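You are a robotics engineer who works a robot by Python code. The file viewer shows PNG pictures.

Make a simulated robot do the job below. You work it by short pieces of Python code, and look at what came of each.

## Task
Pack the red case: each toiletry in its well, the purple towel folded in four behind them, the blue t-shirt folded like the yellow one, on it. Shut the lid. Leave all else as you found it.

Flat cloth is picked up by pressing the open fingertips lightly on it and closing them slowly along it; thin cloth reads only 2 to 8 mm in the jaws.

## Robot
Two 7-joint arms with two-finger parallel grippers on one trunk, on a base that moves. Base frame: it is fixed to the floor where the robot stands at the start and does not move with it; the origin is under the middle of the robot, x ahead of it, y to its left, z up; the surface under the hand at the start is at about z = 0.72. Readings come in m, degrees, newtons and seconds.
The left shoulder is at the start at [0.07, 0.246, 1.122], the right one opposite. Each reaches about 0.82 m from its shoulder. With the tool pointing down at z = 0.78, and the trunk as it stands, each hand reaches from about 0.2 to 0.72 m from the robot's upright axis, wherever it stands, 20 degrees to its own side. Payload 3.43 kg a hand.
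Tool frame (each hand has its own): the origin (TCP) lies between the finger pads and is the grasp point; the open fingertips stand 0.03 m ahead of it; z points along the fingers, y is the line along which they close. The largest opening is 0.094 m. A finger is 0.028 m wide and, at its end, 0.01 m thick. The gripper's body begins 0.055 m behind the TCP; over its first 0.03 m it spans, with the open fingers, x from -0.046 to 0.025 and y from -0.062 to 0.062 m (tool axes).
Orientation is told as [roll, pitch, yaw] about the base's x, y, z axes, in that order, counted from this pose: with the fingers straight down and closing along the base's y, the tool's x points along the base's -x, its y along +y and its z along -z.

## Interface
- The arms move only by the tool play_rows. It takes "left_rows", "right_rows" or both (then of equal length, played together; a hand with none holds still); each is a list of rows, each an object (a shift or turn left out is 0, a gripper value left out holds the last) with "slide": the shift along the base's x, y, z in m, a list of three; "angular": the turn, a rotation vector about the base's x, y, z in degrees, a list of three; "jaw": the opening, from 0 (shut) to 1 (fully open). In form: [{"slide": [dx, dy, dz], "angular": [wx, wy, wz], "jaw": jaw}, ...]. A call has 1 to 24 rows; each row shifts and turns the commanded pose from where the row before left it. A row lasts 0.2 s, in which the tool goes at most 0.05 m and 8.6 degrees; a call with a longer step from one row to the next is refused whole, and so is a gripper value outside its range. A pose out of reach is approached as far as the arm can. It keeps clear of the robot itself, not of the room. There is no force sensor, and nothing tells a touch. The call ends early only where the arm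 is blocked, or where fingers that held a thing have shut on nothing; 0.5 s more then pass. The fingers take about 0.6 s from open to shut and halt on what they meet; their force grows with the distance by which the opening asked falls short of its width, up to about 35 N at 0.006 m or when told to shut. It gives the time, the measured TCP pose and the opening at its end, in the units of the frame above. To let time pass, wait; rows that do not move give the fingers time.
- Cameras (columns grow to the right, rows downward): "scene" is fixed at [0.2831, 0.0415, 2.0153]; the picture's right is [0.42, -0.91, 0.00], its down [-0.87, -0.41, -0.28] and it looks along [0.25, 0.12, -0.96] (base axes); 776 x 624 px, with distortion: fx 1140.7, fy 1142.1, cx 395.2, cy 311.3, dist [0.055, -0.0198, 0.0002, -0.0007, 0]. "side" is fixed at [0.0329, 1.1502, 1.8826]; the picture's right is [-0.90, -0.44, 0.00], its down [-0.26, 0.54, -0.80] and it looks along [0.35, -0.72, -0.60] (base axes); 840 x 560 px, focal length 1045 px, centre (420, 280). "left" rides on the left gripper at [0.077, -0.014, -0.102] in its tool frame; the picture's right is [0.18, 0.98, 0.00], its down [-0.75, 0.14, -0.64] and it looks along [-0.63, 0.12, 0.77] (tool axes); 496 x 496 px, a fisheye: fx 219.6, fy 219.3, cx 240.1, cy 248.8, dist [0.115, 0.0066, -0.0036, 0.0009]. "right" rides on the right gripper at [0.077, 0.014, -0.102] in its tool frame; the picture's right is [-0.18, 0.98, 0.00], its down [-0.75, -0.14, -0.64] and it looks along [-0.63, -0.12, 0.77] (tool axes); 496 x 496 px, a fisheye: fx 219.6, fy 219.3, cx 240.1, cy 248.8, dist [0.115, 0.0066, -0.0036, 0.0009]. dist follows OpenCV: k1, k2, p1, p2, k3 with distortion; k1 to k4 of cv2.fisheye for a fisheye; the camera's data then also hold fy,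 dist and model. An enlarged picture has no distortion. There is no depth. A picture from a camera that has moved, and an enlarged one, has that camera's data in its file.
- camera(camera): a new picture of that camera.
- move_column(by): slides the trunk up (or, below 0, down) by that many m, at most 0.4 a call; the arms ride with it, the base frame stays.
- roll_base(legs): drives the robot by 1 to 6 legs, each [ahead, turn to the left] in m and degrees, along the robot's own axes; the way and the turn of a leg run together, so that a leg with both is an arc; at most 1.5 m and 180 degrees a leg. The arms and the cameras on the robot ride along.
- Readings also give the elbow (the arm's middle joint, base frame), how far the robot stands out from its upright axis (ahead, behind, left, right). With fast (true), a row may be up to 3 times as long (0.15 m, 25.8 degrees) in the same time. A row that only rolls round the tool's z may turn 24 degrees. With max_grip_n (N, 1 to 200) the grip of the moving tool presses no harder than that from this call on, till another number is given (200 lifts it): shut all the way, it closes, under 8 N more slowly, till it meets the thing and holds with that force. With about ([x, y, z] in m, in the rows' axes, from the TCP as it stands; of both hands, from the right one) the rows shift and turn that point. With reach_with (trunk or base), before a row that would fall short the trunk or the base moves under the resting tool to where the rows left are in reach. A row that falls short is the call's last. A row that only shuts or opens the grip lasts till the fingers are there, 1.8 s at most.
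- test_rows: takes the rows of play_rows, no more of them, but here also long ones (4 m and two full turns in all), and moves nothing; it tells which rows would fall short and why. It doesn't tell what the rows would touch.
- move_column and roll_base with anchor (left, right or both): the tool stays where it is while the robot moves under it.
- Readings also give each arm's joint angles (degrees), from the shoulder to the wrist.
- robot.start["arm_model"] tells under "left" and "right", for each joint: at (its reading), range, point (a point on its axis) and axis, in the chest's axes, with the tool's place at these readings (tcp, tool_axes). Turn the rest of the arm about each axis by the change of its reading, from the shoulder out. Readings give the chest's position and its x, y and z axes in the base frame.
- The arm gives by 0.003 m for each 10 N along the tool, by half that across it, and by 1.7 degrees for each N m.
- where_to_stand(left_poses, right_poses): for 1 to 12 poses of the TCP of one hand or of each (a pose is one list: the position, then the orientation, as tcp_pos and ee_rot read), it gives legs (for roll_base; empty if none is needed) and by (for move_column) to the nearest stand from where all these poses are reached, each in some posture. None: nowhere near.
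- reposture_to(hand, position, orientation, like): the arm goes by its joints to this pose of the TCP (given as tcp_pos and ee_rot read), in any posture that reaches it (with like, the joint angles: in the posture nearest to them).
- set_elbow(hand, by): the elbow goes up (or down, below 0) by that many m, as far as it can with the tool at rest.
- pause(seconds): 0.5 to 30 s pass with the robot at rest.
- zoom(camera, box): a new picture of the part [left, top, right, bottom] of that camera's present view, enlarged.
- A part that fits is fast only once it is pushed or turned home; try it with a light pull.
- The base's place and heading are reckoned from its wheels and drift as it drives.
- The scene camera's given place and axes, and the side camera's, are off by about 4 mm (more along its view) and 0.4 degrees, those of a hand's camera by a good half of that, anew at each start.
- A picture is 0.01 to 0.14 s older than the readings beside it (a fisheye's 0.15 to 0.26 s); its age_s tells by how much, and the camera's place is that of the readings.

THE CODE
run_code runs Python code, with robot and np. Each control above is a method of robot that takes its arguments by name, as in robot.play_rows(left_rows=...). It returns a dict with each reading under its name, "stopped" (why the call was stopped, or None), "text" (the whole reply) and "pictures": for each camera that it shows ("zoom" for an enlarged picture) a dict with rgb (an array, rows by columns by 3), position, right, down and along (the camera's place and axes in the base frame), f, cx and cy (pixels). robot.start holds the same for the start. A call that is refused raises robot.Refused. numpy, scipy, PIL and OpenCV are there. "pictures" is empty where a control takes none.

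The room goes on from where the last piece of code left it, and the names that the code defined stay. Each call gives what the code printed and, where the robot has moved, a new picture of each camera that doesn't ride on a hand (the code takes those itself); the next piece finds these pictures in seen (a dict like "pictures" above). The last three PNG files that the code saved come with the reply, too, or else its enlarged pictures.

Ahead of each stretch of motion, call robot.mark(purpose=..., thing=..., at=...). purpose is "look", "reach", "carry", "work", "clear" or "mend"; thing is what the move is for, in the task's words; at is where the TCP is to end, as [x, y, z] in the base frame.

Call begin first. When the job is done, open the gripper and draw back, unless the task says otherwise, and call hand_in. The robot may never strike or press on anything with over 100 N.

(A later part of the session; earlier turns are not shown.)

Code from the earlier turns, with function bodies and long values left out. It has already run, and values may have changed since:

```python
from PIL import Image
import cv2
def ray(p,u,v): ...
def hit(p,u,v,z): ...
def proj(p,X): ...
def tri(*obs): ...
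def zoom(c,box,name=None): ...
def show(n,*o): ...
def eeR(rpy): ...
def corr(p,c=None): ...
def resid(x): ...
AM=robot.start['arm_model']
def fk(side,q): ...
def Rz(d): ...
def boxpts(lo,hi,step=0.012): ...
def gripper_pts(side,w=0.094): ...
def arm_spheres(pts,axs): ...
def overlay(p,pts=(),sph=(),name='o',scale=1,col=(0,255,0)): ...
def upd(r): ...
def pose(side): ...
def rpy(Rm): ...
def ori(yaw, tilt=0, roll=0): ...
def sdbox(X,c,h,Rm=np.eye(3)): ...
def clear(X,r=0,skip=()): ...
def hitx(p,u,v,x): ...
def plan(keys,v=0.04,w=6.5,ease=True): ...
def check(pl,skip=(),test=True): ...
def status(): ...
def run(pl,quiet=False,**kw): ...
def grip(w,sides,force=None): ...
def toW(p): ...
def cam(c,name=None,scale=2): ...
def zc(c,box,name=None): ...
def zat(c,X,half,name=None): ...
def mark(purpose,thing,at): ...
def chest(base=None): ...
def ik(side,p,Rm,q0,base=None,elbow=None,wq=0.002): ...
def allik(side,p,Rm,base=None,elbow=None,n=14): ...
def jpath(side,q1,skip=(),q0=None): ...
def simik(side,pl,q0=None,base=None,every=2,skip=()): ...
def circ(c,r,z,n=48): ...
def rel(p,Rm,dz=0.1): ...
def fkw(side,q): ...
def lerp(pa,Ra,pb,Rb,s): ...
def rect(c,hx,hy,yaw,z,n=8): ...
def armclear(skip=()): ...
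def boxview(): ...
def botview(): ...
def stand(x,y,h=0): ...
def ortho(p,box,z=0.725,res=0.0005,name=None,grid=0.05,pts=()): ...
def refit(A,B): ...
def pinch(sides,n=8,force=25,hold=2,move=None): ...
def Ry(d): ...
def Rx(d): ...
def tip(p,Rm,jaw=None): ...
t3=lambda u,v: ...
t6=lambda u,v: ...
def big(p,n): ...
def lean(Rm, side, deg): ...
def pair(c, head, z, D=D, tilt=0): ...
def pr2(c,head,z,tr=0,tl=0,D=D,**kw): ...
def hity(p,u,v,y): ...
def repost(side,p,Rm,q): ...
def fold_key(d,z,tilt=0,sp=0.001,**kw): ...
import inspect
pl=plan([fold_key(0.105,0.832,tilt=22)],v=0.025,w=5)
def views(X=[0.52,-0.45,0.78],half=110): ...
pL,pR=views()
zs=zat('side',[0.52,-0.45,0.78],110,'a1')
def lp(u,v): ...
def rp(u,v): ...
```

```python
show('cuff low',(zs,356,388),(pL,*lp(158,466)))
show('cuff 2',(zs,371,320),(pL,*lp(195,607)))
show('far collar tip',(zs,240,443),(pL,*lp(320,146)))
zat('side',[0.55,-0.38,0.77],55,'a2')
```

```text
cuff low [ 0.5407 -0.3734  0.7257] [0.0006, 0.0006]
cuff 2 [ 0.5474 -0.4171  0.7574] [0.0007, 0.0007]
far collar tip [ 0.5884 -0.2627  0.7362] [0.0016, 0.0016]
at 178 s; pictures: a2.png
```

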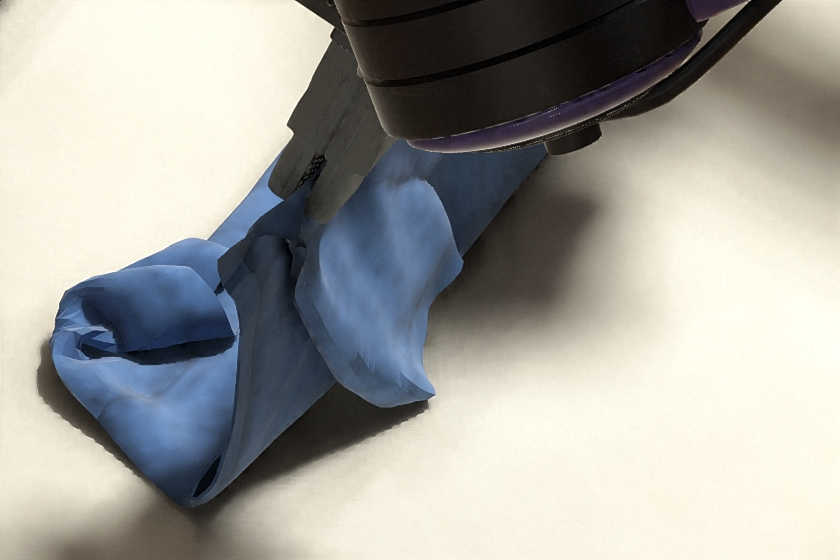

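```python
pl=plan([fold_key(0.095,0.824,tilt=21),fold_key(0.055,0.818,tilt=18)],v=0.02,w=5)
check(pl)
mark('work','blue t-shirt',pl['poses']['left'][-1][0])
run(pl)
pL,pR=views([0.52,-0.40,0.77],70)
```

```text
left N 3 min clear (0.0949, 'table', 3)
right N 3 min clear (0.0949, 'table', 3)
every row is in reach
left err [-0.0009  0.0005  0.0002] ang 0.15 w 0.0038
right err [-0.0002  0.0004  0.0004] ang 0.24 w 0.0034
left [ 0.5188 -0.3265  0.8467] [ 17.9   0.  -93.9] w 0.0038 elbow [0.388, -0.018, 1.137] q [68.5, 48.8, 73.9, 125.9, -115.7, -84.9, 20.7]
right [ 0.5028 -0.5767  0.8469] [-18.2  -0.1  86.3] w 0.0034 elbow [0.455, -0.827, 1.254] q [101.7, 27.7, 40.6, 126.9, -114.0, -65.6, 46.4]
t 179.1 base [0.1203, -0.466, -0.3] chest [0.1224, -0.4619, 1.2222]
at 180 s; pictures: scene, side, a1.png, a3.png
```

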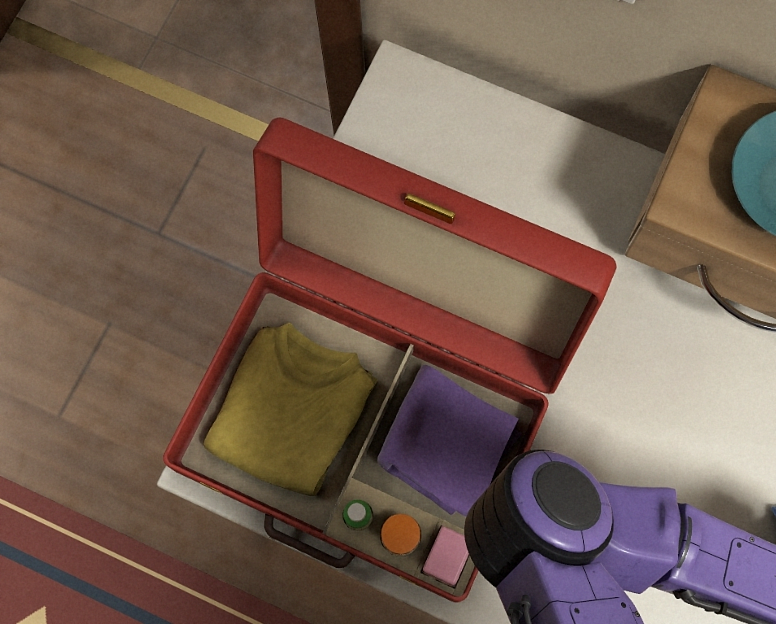

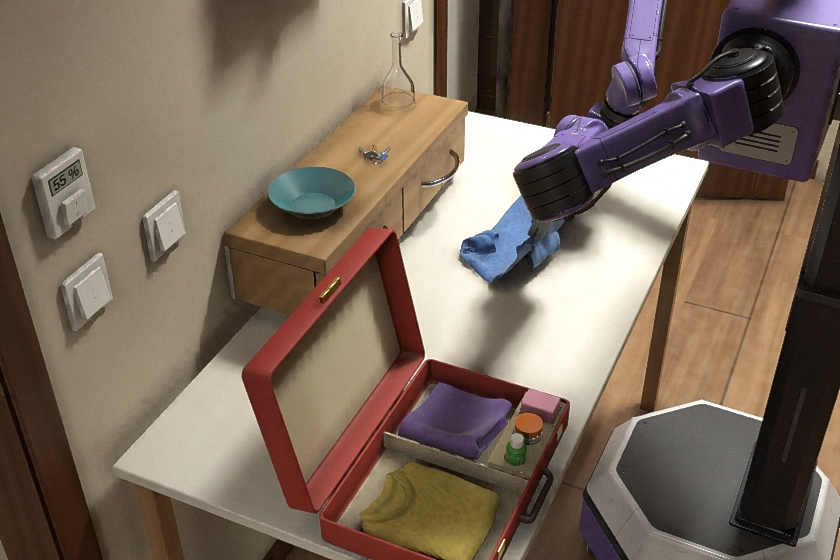

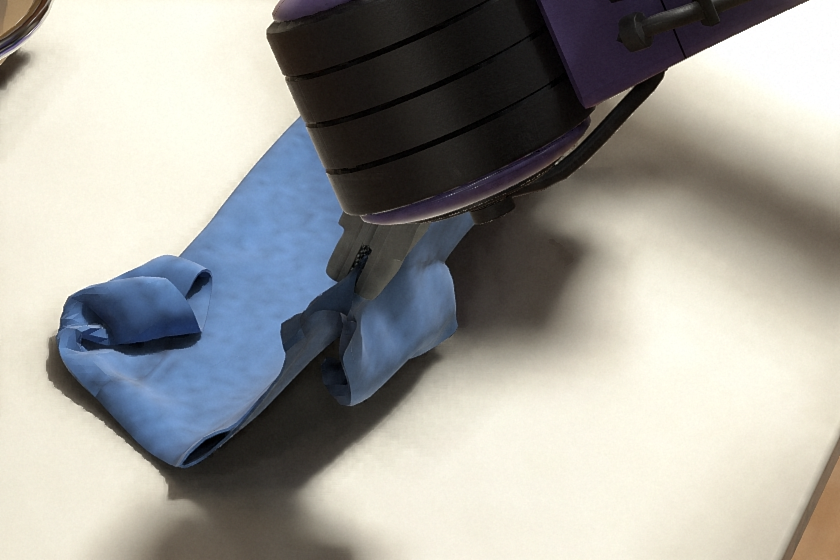

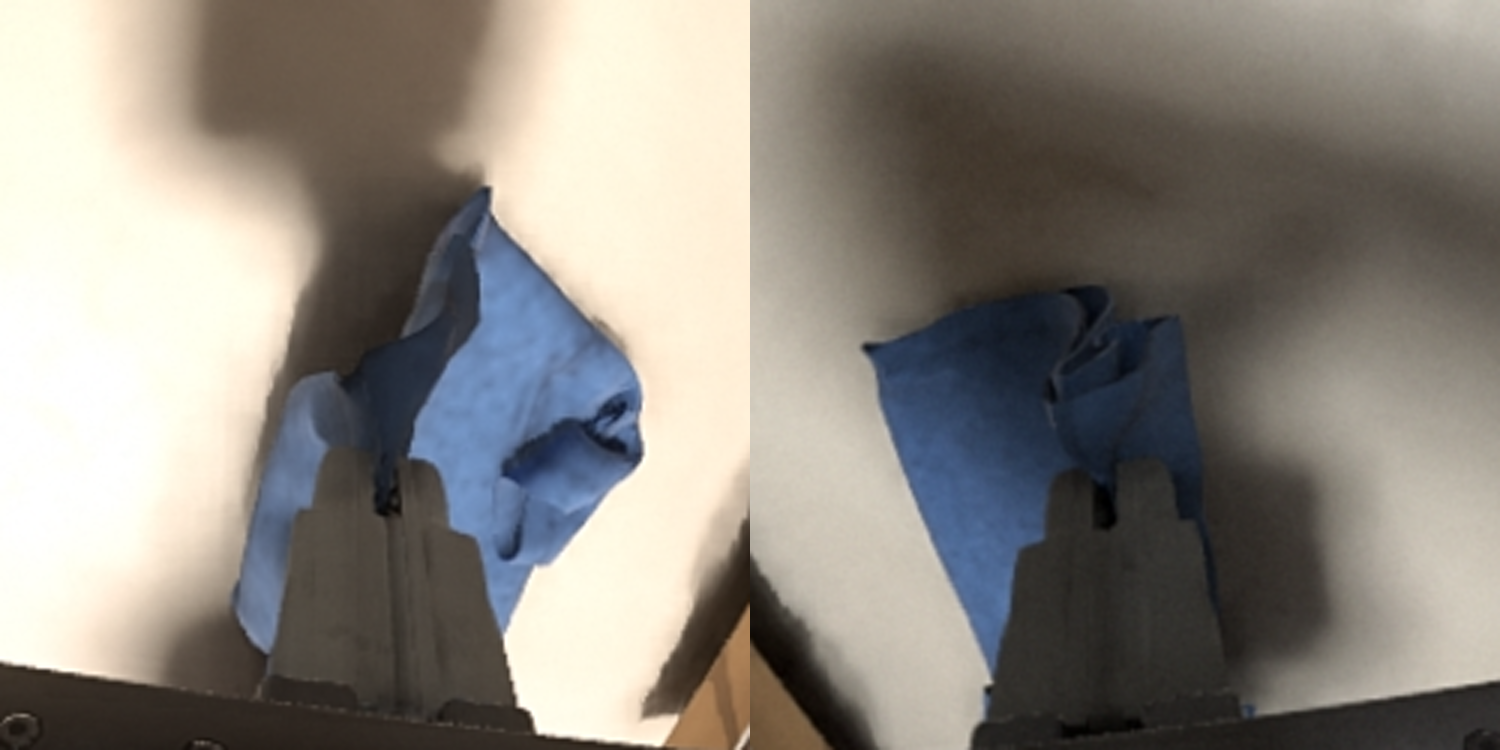

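```python
pl=plan([fold_key(0.035,0.803,tilt=18),fold_key(-0.005,0.778,tilt=16)],v=0.02,w=5)
check(pl)
mark('work','blue t-shirt',pl['poses']['left'][-1][0])
run(pl)
pL,pR=views([0.50,-0.42,0.76],75)
```

```text
left N 4 min clear (0.0552, 'table', 4)
right N 4 min clear (0.0552, 'table', 4)
every row is in reach
left err [-0.0005  0.0004  0.0004] ang 0.22 w 0.0038
right err [-0.0005  0.0011  0.0002] ang 0.24 w 0.0034
left [ 0.4603 -0.3227  0.8072] [ 16.1  -0.2 -93.8] w 0.0038 elbow [0.374, -0.015, 1.115] q [61.8, 49.3, 68.9, 128.5, -125.6, -84.4, 26.7]
right [ 0.4437 -0.572   0.807 ] [-16.1   0.2  86.3] w 0.0034 elbow [0.4631, -0.812, 1.213] q [92.5, 24.3, 38.8, 128.4, -121.5, -70.9, 57.5]
t 180.9 base [0.1203, -0.466, -0.3] chest [0.1226, -0.4618, 1.2238]
at 181 s; pictures: scene, side, a1.png, a3.png
```

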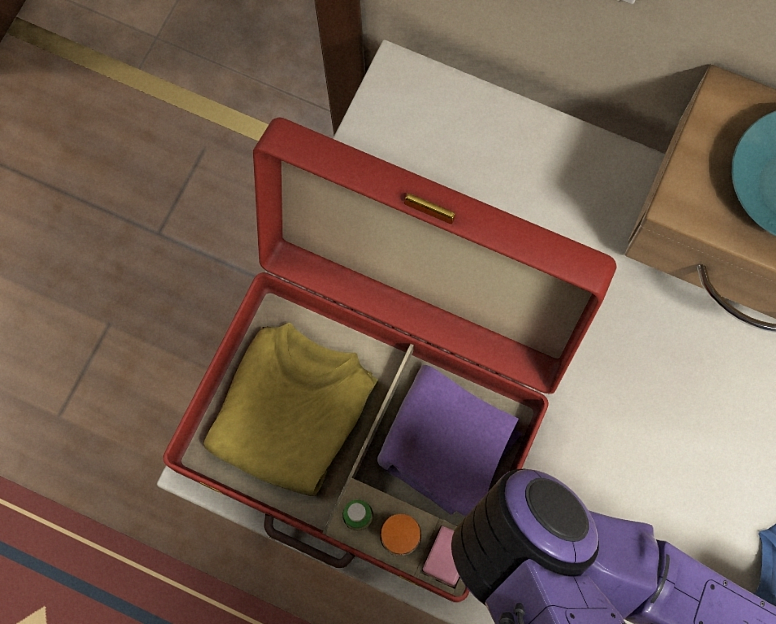

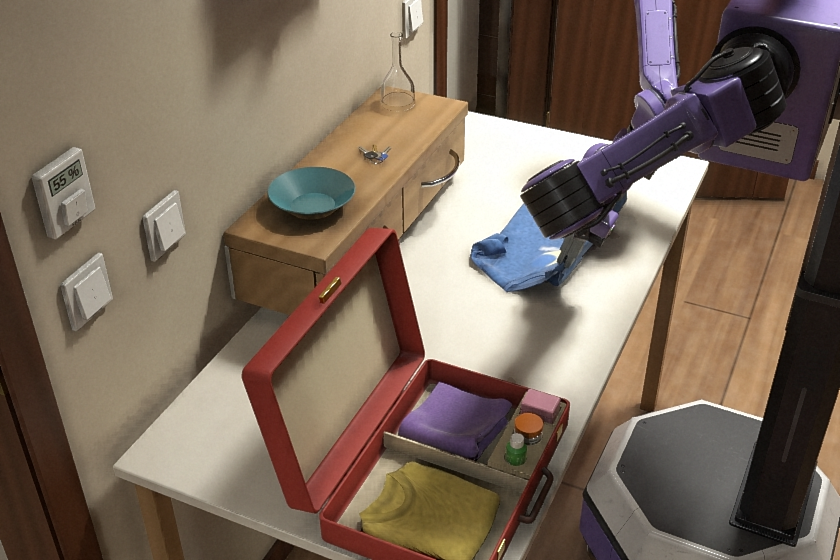

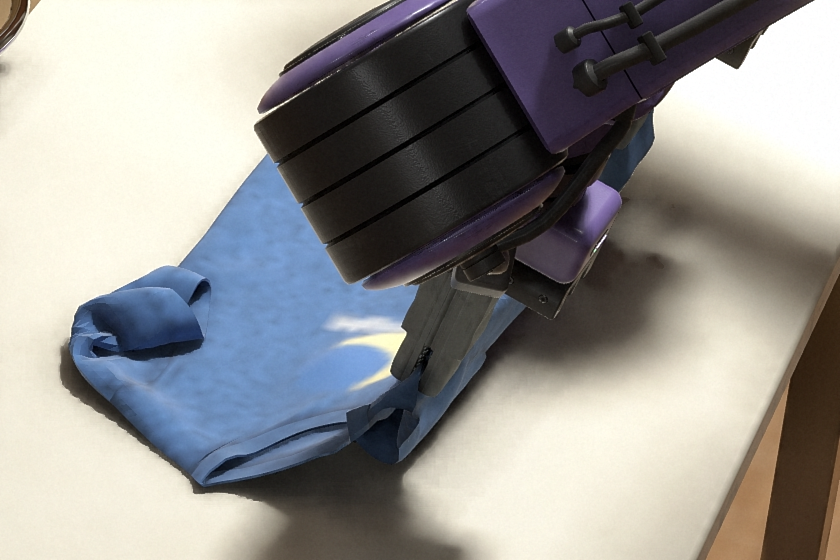

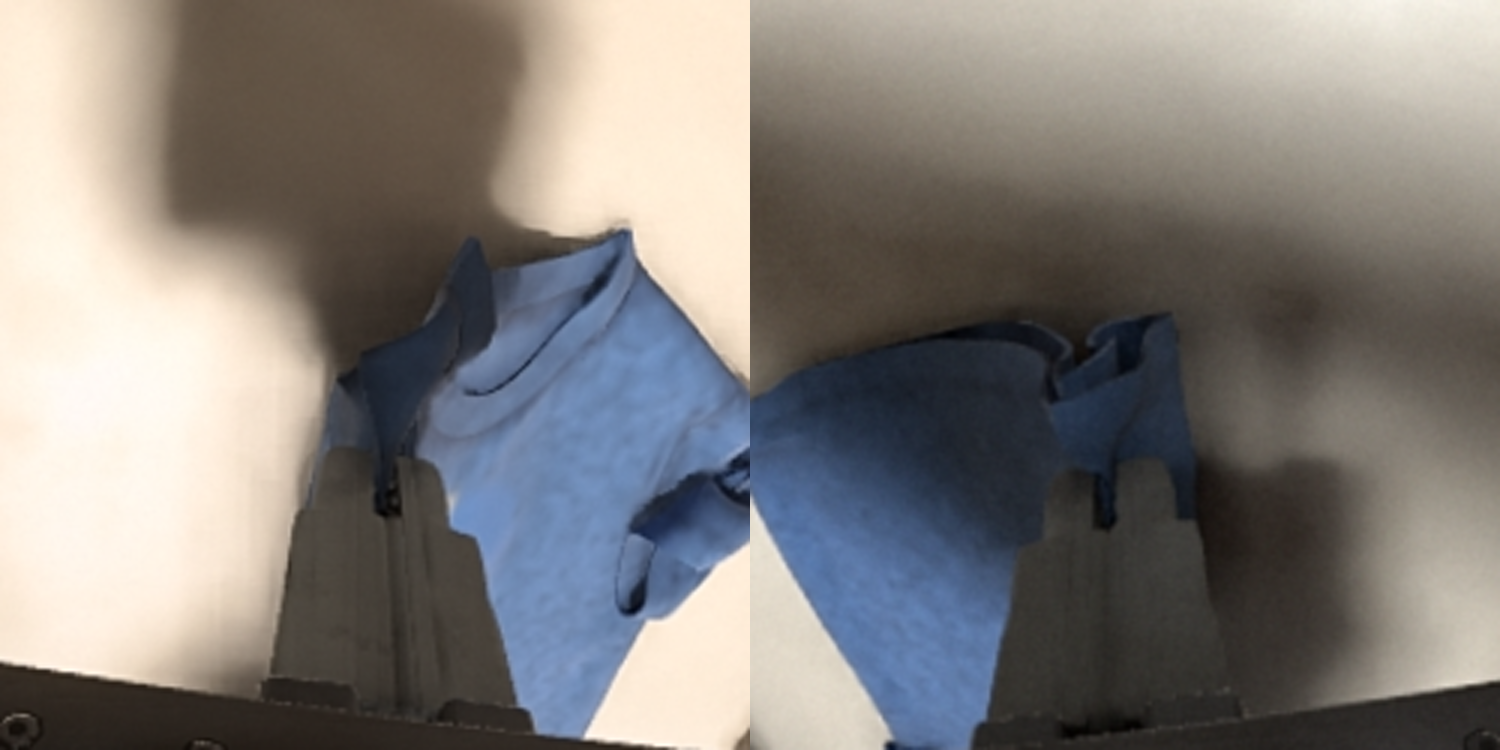

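```python
zs=zat('side',[0.45,-0.52,0.75],50,'a1')
Image.fromarray(cv2.resize(pR['rgb'][110:230,170:300],None,fx=7,fy=7,interpolation=cv2.INTER_CUBIC)).save('a2.png')
for z in (0.76,0.75,0.74,0.73): 
    X=hit(pR,*rp(1172,315),z);print(z,X,proj(zs,X))
print(pose('right')[0]+pose('right')[1]@[0,0,0.03])
```

```text
0.76 [ 0.4353 -0.6113  0.76  ] [[542.2783 141.0145]]
0.75 [ 0.4379 -0.6089  0.75  ] [[530.1555 166.3887]]
0.74 [ 0.4405 -0.6065  0.74  ] [[518.0931 191.6364]]
0.73 [ 0.4431 -0.6041  0.73  ] [[506.0908 216.7584]]
[ 0.4519 -0.5727  0.7782]
at 181 s; pictures: a1.png, a2.png
```

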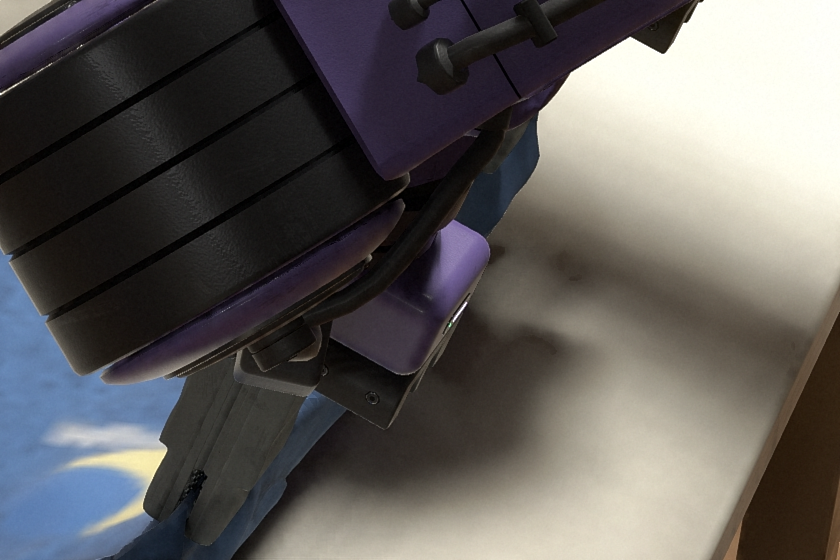

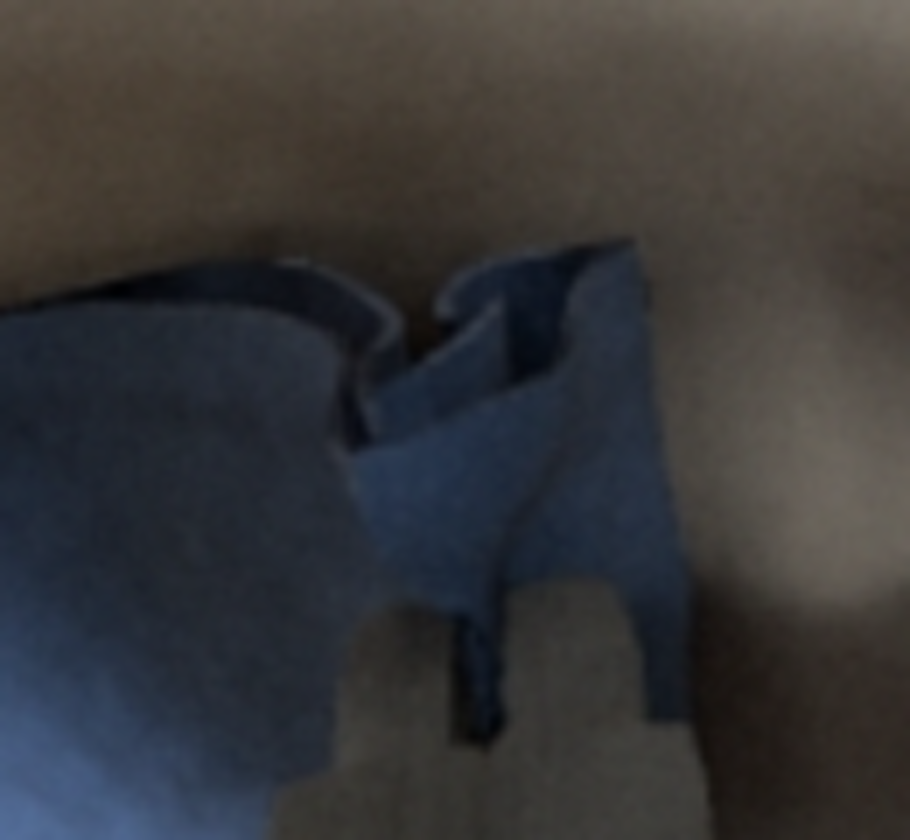

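```python
for s in('left','right'): print(s,[j['range'] for j in robot.start['arm_model'][s]['joints']] if 'joints' in robot.start['arm_model'][s] else robot.start['arm_model'][s].keys())
for T in (30,38,45):
    pl=plan([fold_key(-0.008,0.752,tilt=T),fold_key(-0.03,0.744,tilt=T),fold_key(-0.05,0.733,tilt=T)],v=0.02,w=5)
    print(T);check(pl)
```

```text
left dict_keys(['at', 'range', 'point', 'axis', 'slides', 'tcp', 'tool_axes'])
right dict_keys(['at', 'range', 'point', 'axis', 'slides', 'tcp', 'tool_axes'])
30
left N 6 min clear (0.008, 'table', 6)
right N 6 min clear (0.008, 'table', 6)
every row is in reach
38
left N 7 min clear (0.0068, 'table', 7)
right N 7 min clear (0.0068, 'table', 7)
every row is in reach
45
left N 9 min clear (0.0059, 'table', 9)
right N 9 min clear (0.0059, 'table', 9)
every row is in reach
at 181 s; pictures: scene, side
```

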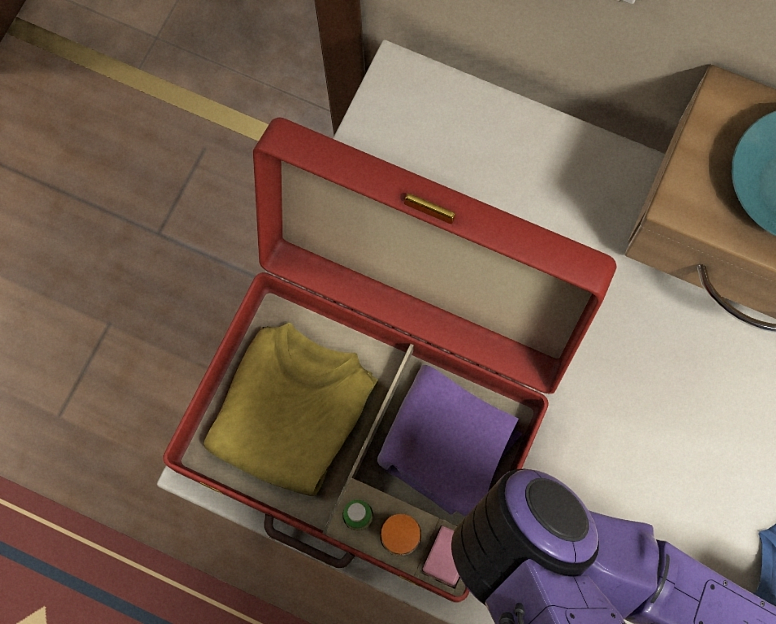

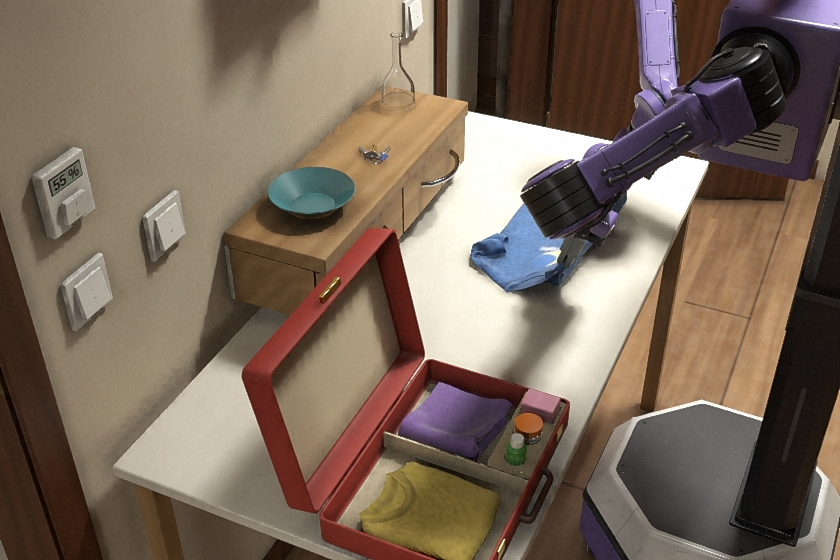

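```python
for s in('left','right'): print(s,AM[s]['range'])
T=42
pl=plan([fold_key(-0.008,0.754,tilt=T),fold_key(-0.03,0.744,tilt=T),fold_key(-0.05,0.733,tilt=T)],v=0.02,w=5)
for s in('left','right'): print(s);simik(s,pl)
```

```text
left [[-66.0, 170.0], [-23.0, 147.0], [-147.0, 147.0], [2.0, 144.0], [-164.0, 164.0], [-164.0, 164.0], [-172.0, 172.0]]
right [[-66.0, 170.0], [-23.0, 147.0], [-147.0, 147.0], [2.0, 144.0], [-164.0, 164.0], [-164.0, 164.0], [-172.0, 172.0]]
left
0 [ 0.461 -0.323  0.807] [  62.   49.   69.  128. -125.  -85.   27.] 0.0 [ 0.39 -0.01  1.11] (0.1766, 'table')
2 [ 0.459 -0.323  0.801] [  59.   49.   67.  129. -138.  -86.   33.] 0.0 [ 0.38 -0.01  1.1 ] (0.1644, 'table')
4 [ 0.453 -0.323  0.787] [  52.   48.   63.  127. -159.  -91.   44.] 0.0 [ 0.37 -0.01  1.08] (0.1348, 'table')
6 [ 0.44  -0.322  0.773] [  56.   42.   52.  125. -164.  -96.   57.] 0.0 [ 0.39 -0.03  1.08] (0.1131, 'table')
8 [ 0.404 -0.319  0.755] [  56.   37.   45.  123. -164. -102.   66.] 0.0 [ 0.4  -0.05  1.07] (0.0957, 'table')
right
0 [ 0.444 -0.573  0.807] [  93.   25.   39.  128. -122.  -70.   57.] 0.0 [ 0.47 -0.81  1.21] (0.1766, 'table')
2 [ 0.442 -0.573  0.801] [  88.   23.   38.  129. -129.  -81.   68.] 0.0 [ 0.48 -0.8   1.19] (0.1643, 'table')
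4 [ 0.436 -0.573  0.787] [  79.   20.   36.  126. -137. -101.   83.] 0.0 [ 0.47 -0.78  1.15] (0.1347, 'table')
6 [ 0.423 -0.572  0.773] [  72.   18.   35.  123. -139. -110.   89.] 0.0 [ 0.46 -0.78  1.11] (0.113, 'table')
8 [ 0.388 -0.569  0.755] [  65.   17.   35.  121. -140. -116.   93.] 0.0 [ 0.45 -0.77  1.08] (0.0962, 'table')
at 181 s; pictures: none, as the robot has not moved
```

```python
pl=plan([fold_key(-0.010,0.752,tilt=38)],v=0.02,w=5)
check(pl)
mark('work','blue t-shirt',pl['poses']['left'][-1][0])
run(pl)
pL,pR=views([0.48,-0.45,0.75],75)
print(armclear())
```

```text
left N 5 min clear (0.0258, 'table', 5)
right N 5 min clear (0.0258, 'table', 5)
every row is in reach
left err [-0.0005  0.0003  0.0005] ang 0.3 w 0.0037
right err [-0.0003  0.001   0.0003] ang 0.22 w 0.0034
left [ 0.4451 -0.3218  0.7761] [ 37.7   0.  -93.8] w 0.0037 elbow [0.354, -0.023, 1.075] q [51.0, 46.8, 61.1, 126.2, -161.8, -91.7, 46.0]
right [ 0.4288 -0.5711  0.7759] [-38.2   0.1  86.2] w 0.0034 elbow [0.458, -0.782, 1.132] q [76.2, 17.8, 35.0, 124.6, -137.1, -103.0, 85.7]
t 182.6 base [0.1203, -0.466, -0.3] chest [0.1225, -0.4618, 1.2228]
left arm clear (0.123, 'table')
right arm clear (0.122, 'table')
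None
at 183 s; pictures: scene, side, a1.png, a3.png
```

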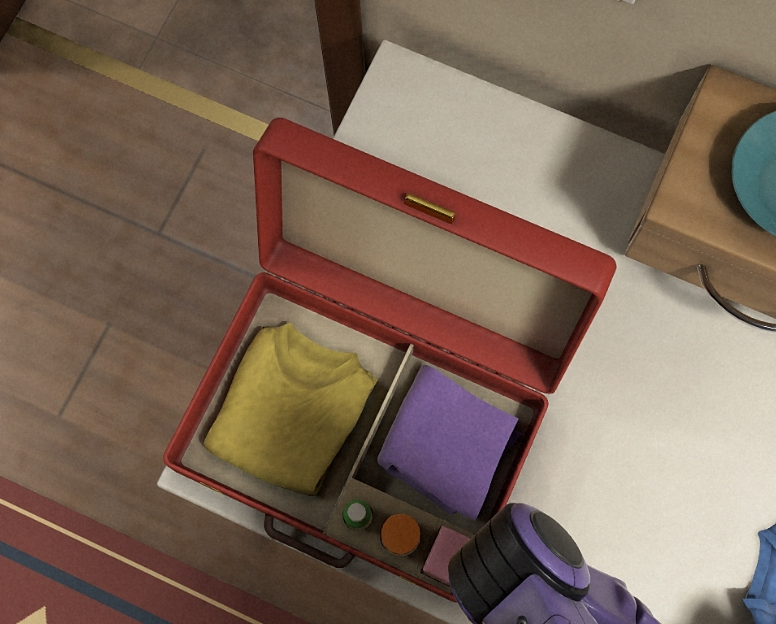

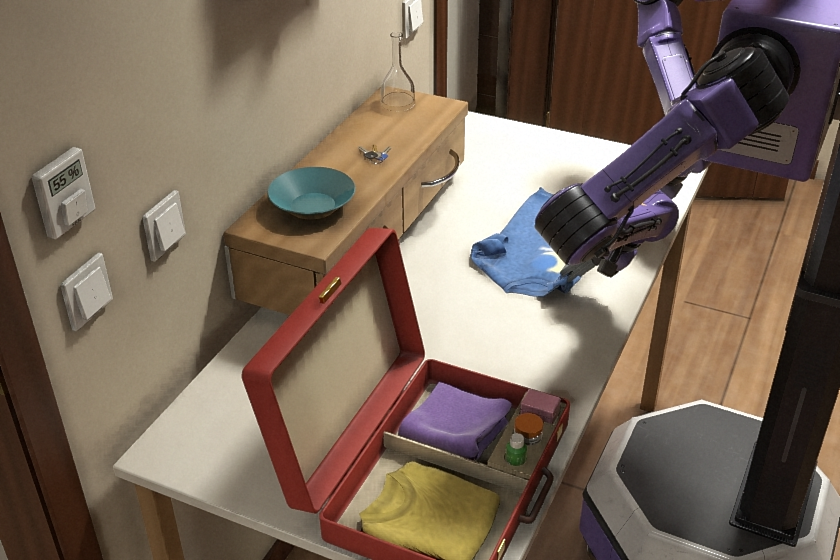

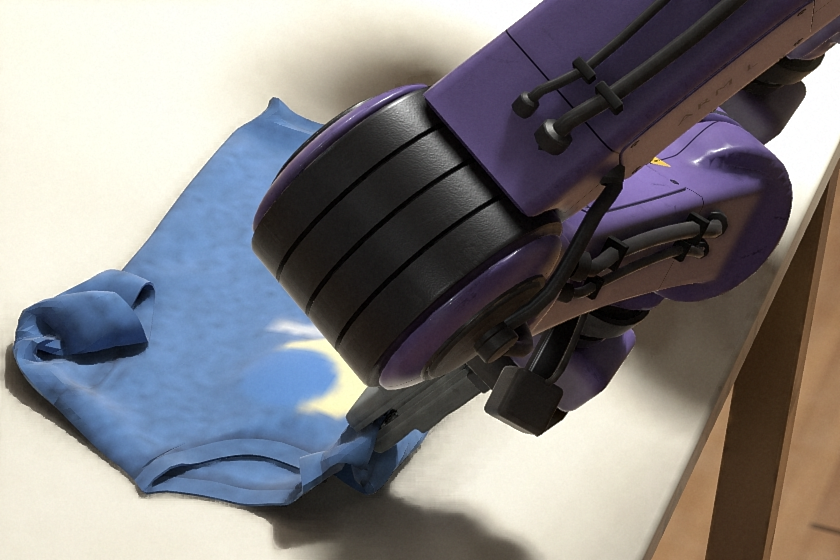

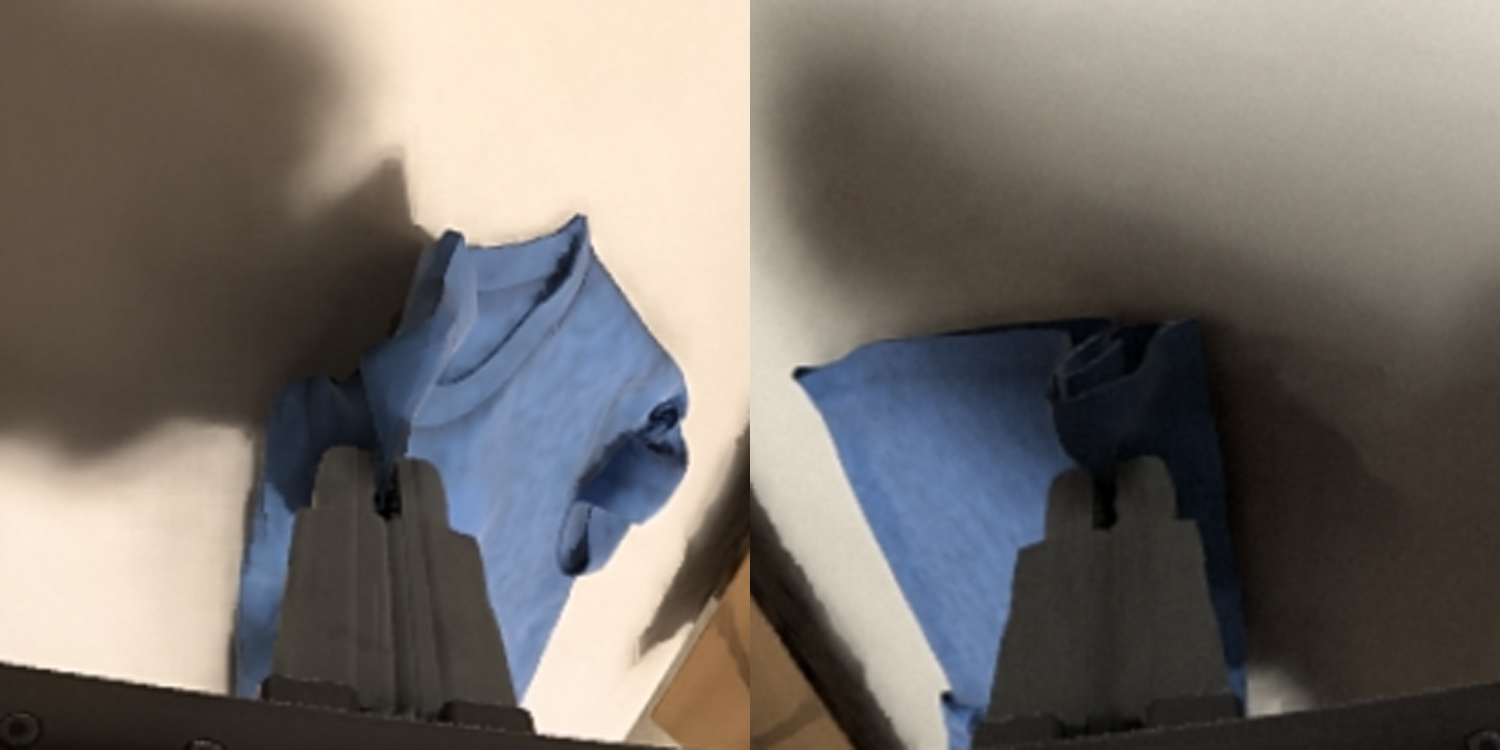

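```python
for z in (0.74,0.73,0.722): print(z,hit(pR,*rp(1197,322),z),hit(pR,*rp(1245,660),z),hit(pL,*lp(235,640),z))
print(pose('right')[0]+pose('right')[1]@[0,0,0.03])
pl=plan([fold_key(-0.020,0.745,tilt=38),fold_key(-0.045,0.741,tilt=36)],v=0.012,w=5)
check(pl)
mark('work','blue t-shirt',pl['poses']['left'][-1][0])
run(pl)
pL,pR=views([0.46,-0.45,0.75],75)
```

```text
0.74 [ 0.4263 -0.6125  0.74  ] [ 0.428  -0.5252  0.74  ] [ 0.4349 -0.3608  0.74  ]
0.73 [ 0.4331 -0.6097  0.73  ] [ 0.435  -0.5144  0.73  ] [ 0.4406 -0.372   0.73  ]
0.722 [ 0.4386 -0.6075  0.722 ] [ 0.4406 -0.5057  0.722 ] [ 0.4451 -0.3809  0.722 ]
[ 0.4473 -0.5724  0.7523]
left N 4 min clear (0.0151, 'table', 4)
right N 4 min clear (0.0151, 'table', 4)
every row is in reach
left err [-0.0009  0.0004  0.    ] ang 0.14 w 0.0037
right err [-0.0006  0.0008  0.0003] ang 0.23 w 0.0034
left [ 0.4106 -0.3194  0.7653] [ 36.1  -0.1 -93.8] w 0.0037 elbow [0.345, -0.024, 1.065] q [47.8, 46.6, 58.7, 127.0, -164.0, -94.2, 49.1]
right [ 0.3944 -0.5691  0.7656] [-36.2   0.   86.1] w 0.0034 elbow [0.451, -0.776, 1.111] q [71.8, 16.5, 34.5, 124.9, -136.4, -106.9, 89.1]
t 184.1 base [0.1203, -0.466, -0.3] chest [0.1225, -0.4619, 1.2228]
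at 184 s; pictures: scene, side, a1.png, a3.png
```

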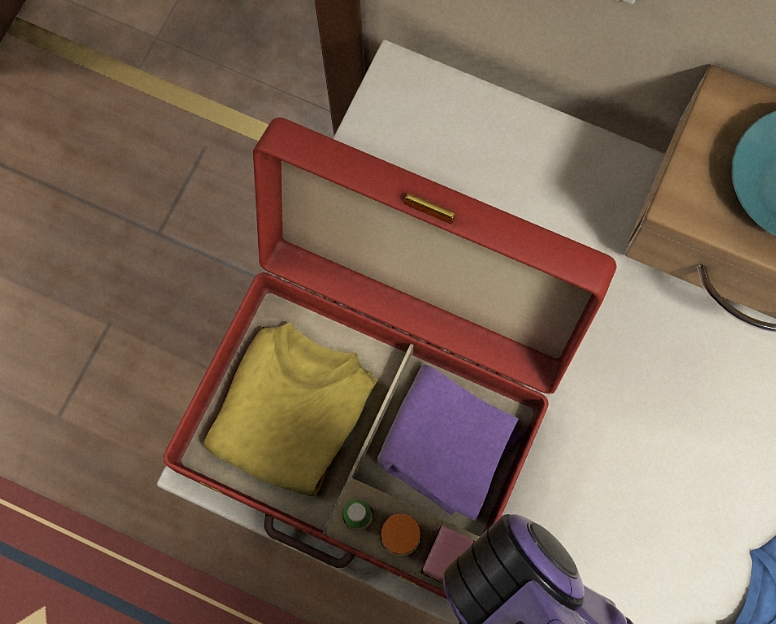

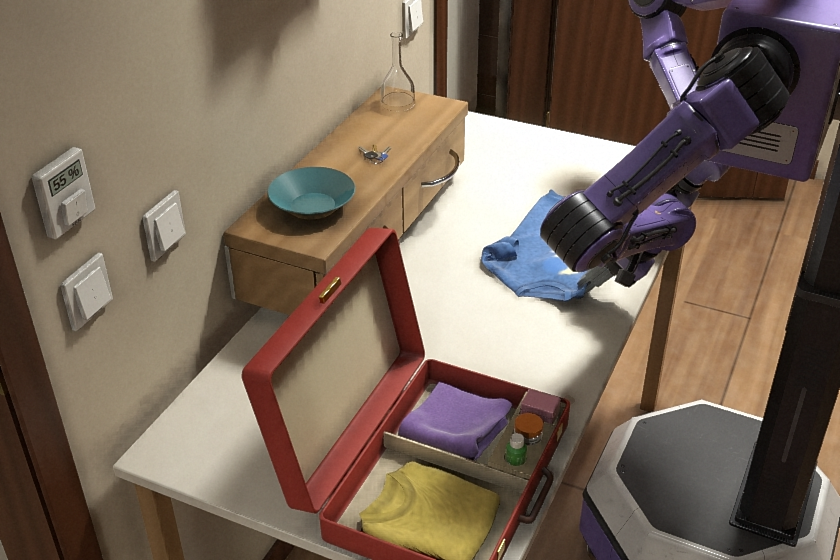

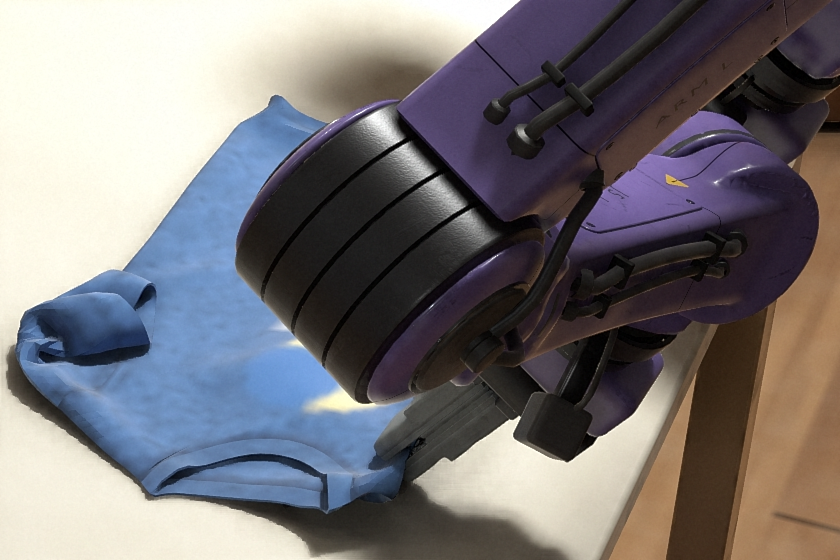

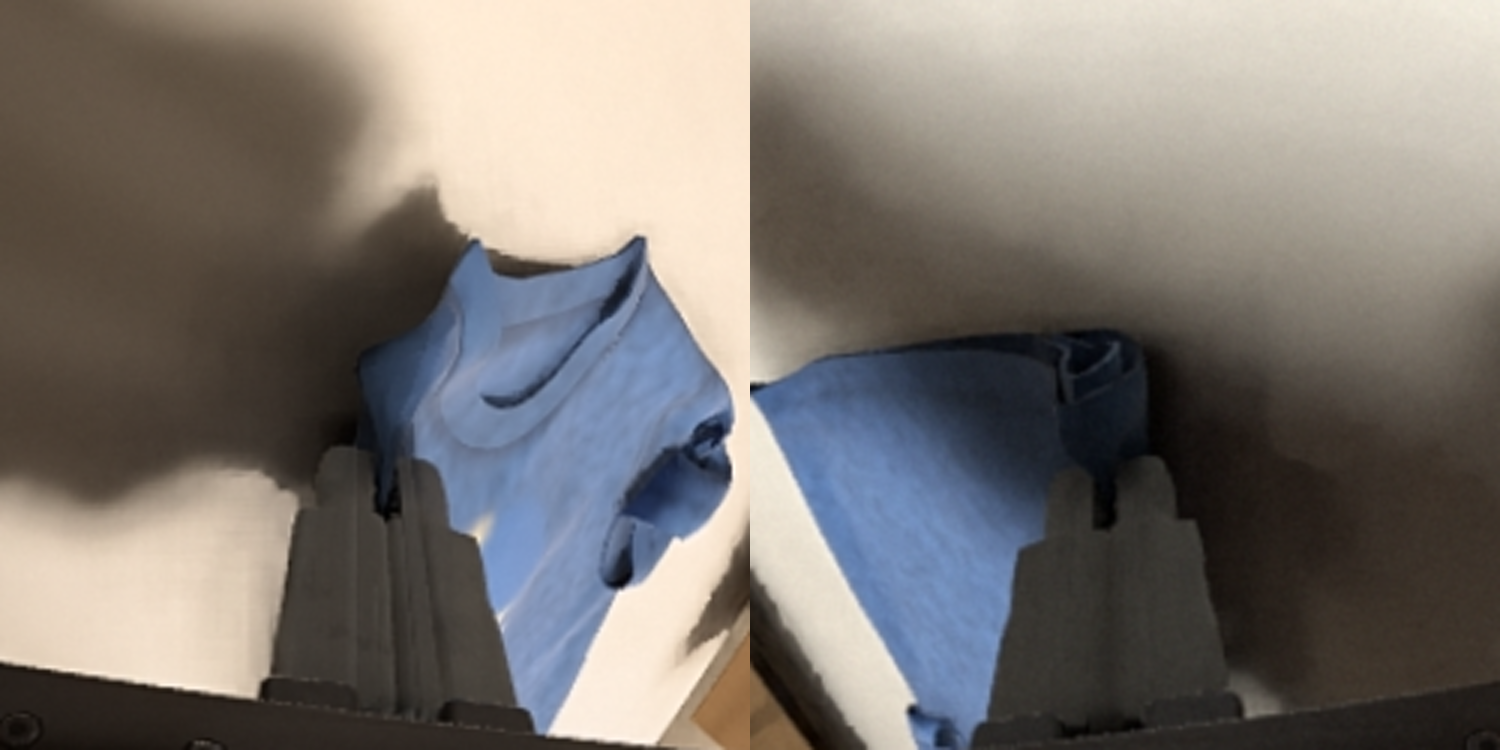

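```python
pl=plan([fold_key(-0.060,0.7305,tilt=33)],v=0.008,w=4)
check(pl)
mark('work','blue t-shirt',pl['poses']['left'][-1][0])
run(pl)
def withjaw(k,w): return {s:((v[0],v[1],w) if s in('left','right') else v) for s,v in k.items()}
mark('clear','blue t-shirt',fold_key(-0.06,0.7325,tilt=33)['left'][0])
pl=plan([withjaw(fold_key(-0.060,0.7325,tilt=33,n=4),0.018)])
run(pl)
pL,pR=views([0.46,-0.45,0.75],75)
```

```text
left N 3 min clear (0.0051, 'table', 3)
right N 3 min clear (0.0051, 'table', 3)
every row is in reach
left err [-0.0007  0.0003  0.0001] ang 0.01 w 0.0037
right err [-0.0004  0.0008  0.0003] ang 0.14 w 0.0034
left [ 0.3972 -0.3187  0.7558] [ 33.    0.  -93.8] w 0.0037 elbow [0.344, -0.025, 1.063] q [47.3, 46.1, 58.0, 126.5, -162.2, -93.2, 48.8]
right [ 0.3809 -0.5681  0.756 ] [-33.1  -0.1  86.2] w 0.0034 elbow [0.451, -0.773, 1.108] q [71.0, 15.8, 34.0, 124.5, -136.6, -103.7, 88.3]
t 185.2 base [0.1203, -0.466, -0.3] chest [0.1223, -0.4619, 1.2228]
left err [-0.0007  0.0003  0.0004] ang 0.11 w 0.0186
right err [ 0.0001  0.0009 -0.0001] ang 0.1 w 0.0178
left [ 0.3972 -0.3187  0.7581] [ 33.    0.  -93.9] w 0.0186 elbow [0.344, -0.025, 1.064] q [47.5, 46.3, 58.0, 127.0, -161.9, -93.4, 48.7]
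right [ 0.3814 -0.568   0.7576] [-33.   -0.1  86.2] w 0.0178 elbow [0.451, -0.773, 1.109] q [71.3, 15.9, 34.1, 124.8, -136.4, -103.7, 88.2]
t 191.6 base [0.1203, -0.466, -0.3] chest [0.1223, -0.4619, 1.2228]
at 192 s; pictures: scene, side, a1.png, a3.png
```

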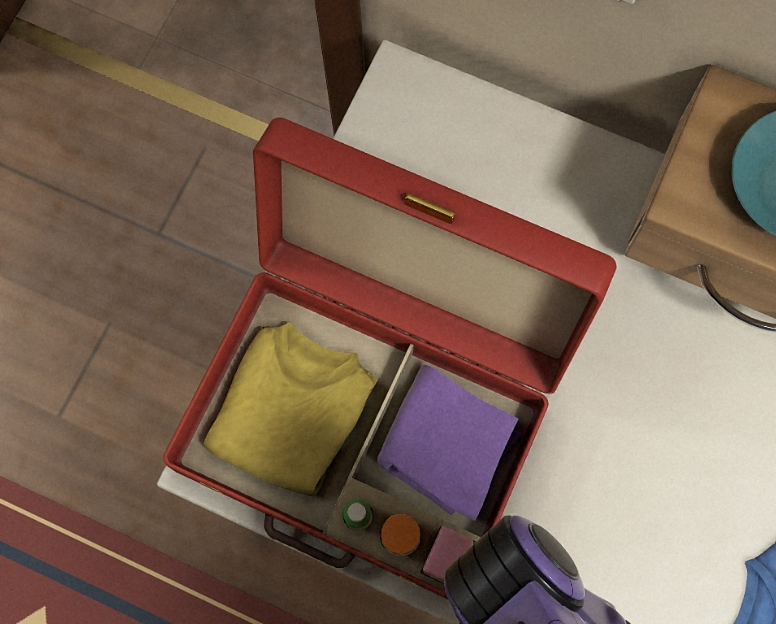

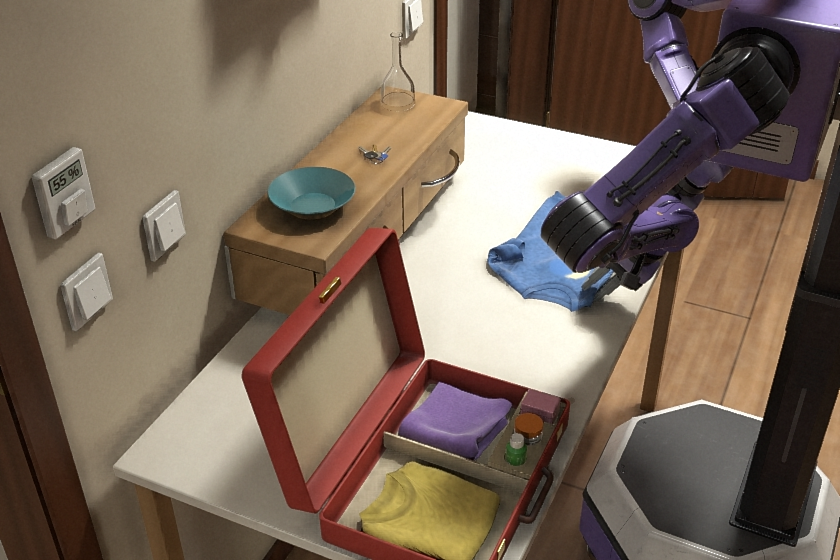

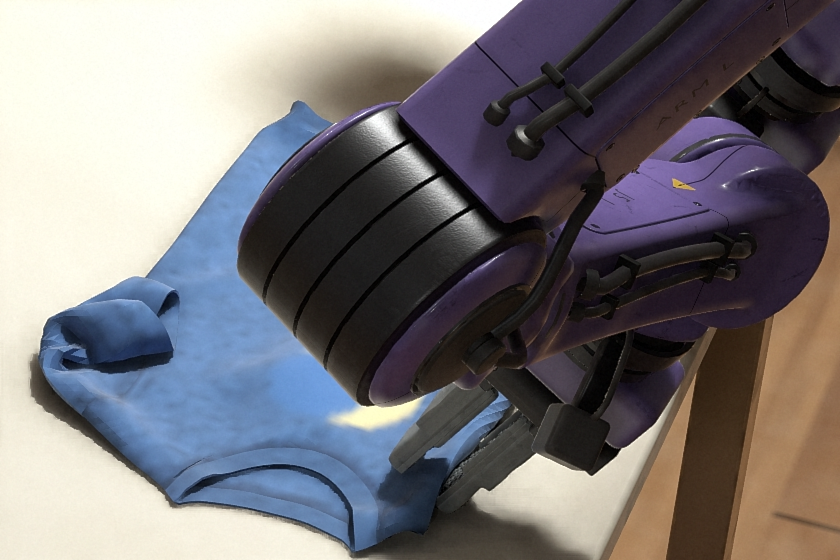

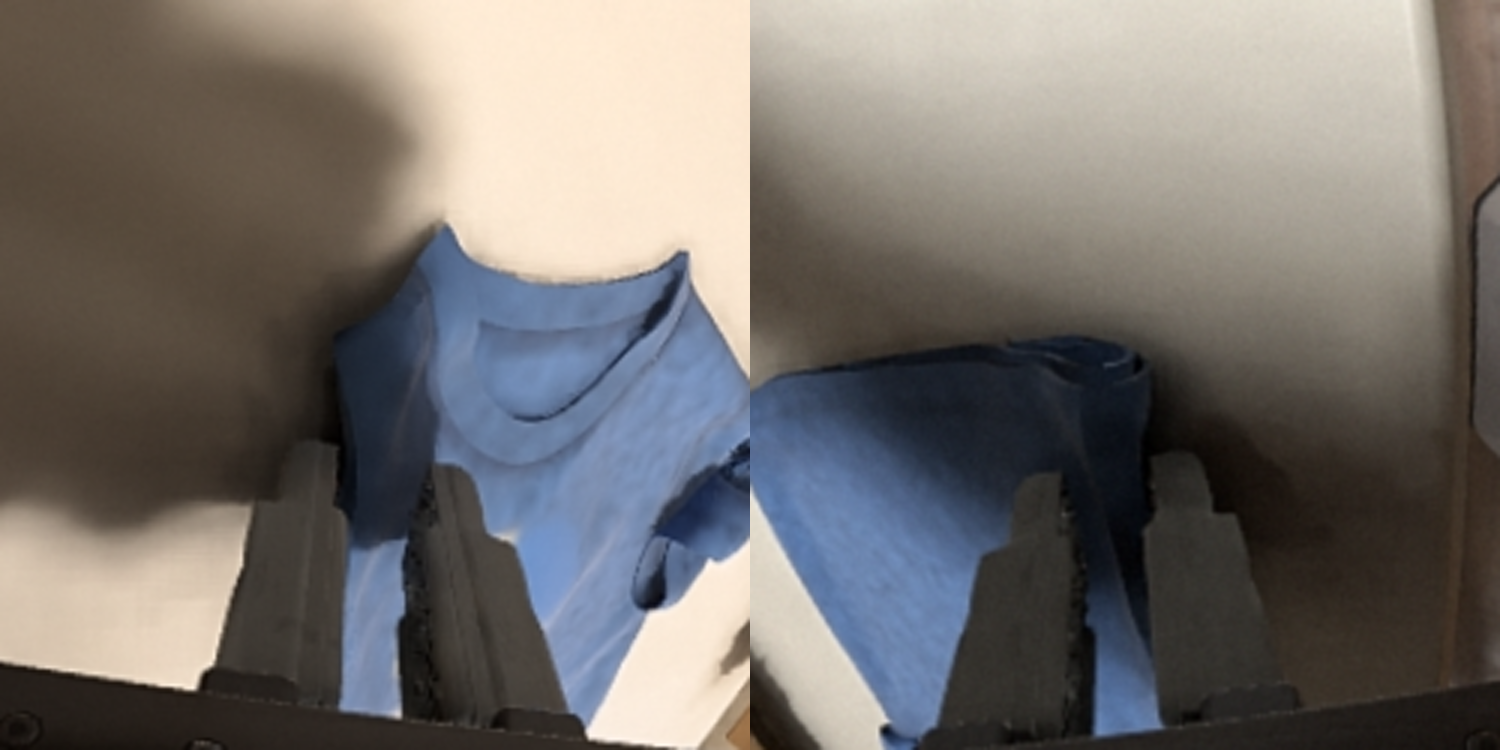

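```python
pl=plan([withjaw(fold_key(-0.074,0.750,tilt=31,v=0.015),0.02),withjaw(fold_key(-0.05,0.80,tilt=18),0.03),withjaw(fold_key(0.05,0.84,tilt=0),0.04)],v=0.035,w=6)
check(pl)
mark('reach','blue t-shirt',pl['poses']['left'][-1][0])
run(pl)
pL=cam('left');pR=cam('right');zs=zat('side',[0.52,-0.45,0.73],85,'a1')
box=(0.36,0.68,-0.66,-0.24)
Image.fromarray(np.vstack([ortho(pL,box,0.728,0.0005),ortho(pR,box,0.728,0.0005)])).save('a2.png')
ortho(zs,box,0.728,0.0005,'a3');
```

```text
left N 7 min clear (0.0022, 'table', 0)
right N 7 min clear (0.0022, 'table', 0)
every row is in reach
left err [-0.0008 -0.0001  0.0015] ang 0.36 w 0.0386
right err [0.0003 0.0009 0.0011] ang 0.43 w 0.0387
left [ 0.5232 -0.3275  0.8715] [ -0.3   0.  -93.6] w 0.0386 elbow [0.404, -0.029, 1.151] q [72.6, 46.1, 80.0, 117.9, -84.4, -91.2, 9.4]
right [ 0.5076 -0.5764  0.8711] [-0.1 -0.4 86.1] w 0.0387 elbow [0.442, -0.852, 1.257] q [102.2, 33.8, 48.4, 120.0, -81.7, -64.0, 15.9]
t 193.6 base [0.1203, -0.466, -0.3] chest [0.122, -0.4619, 1.2224]
at 194 s; pictures: scene, side, a1.png, a2.png, a3.png
```

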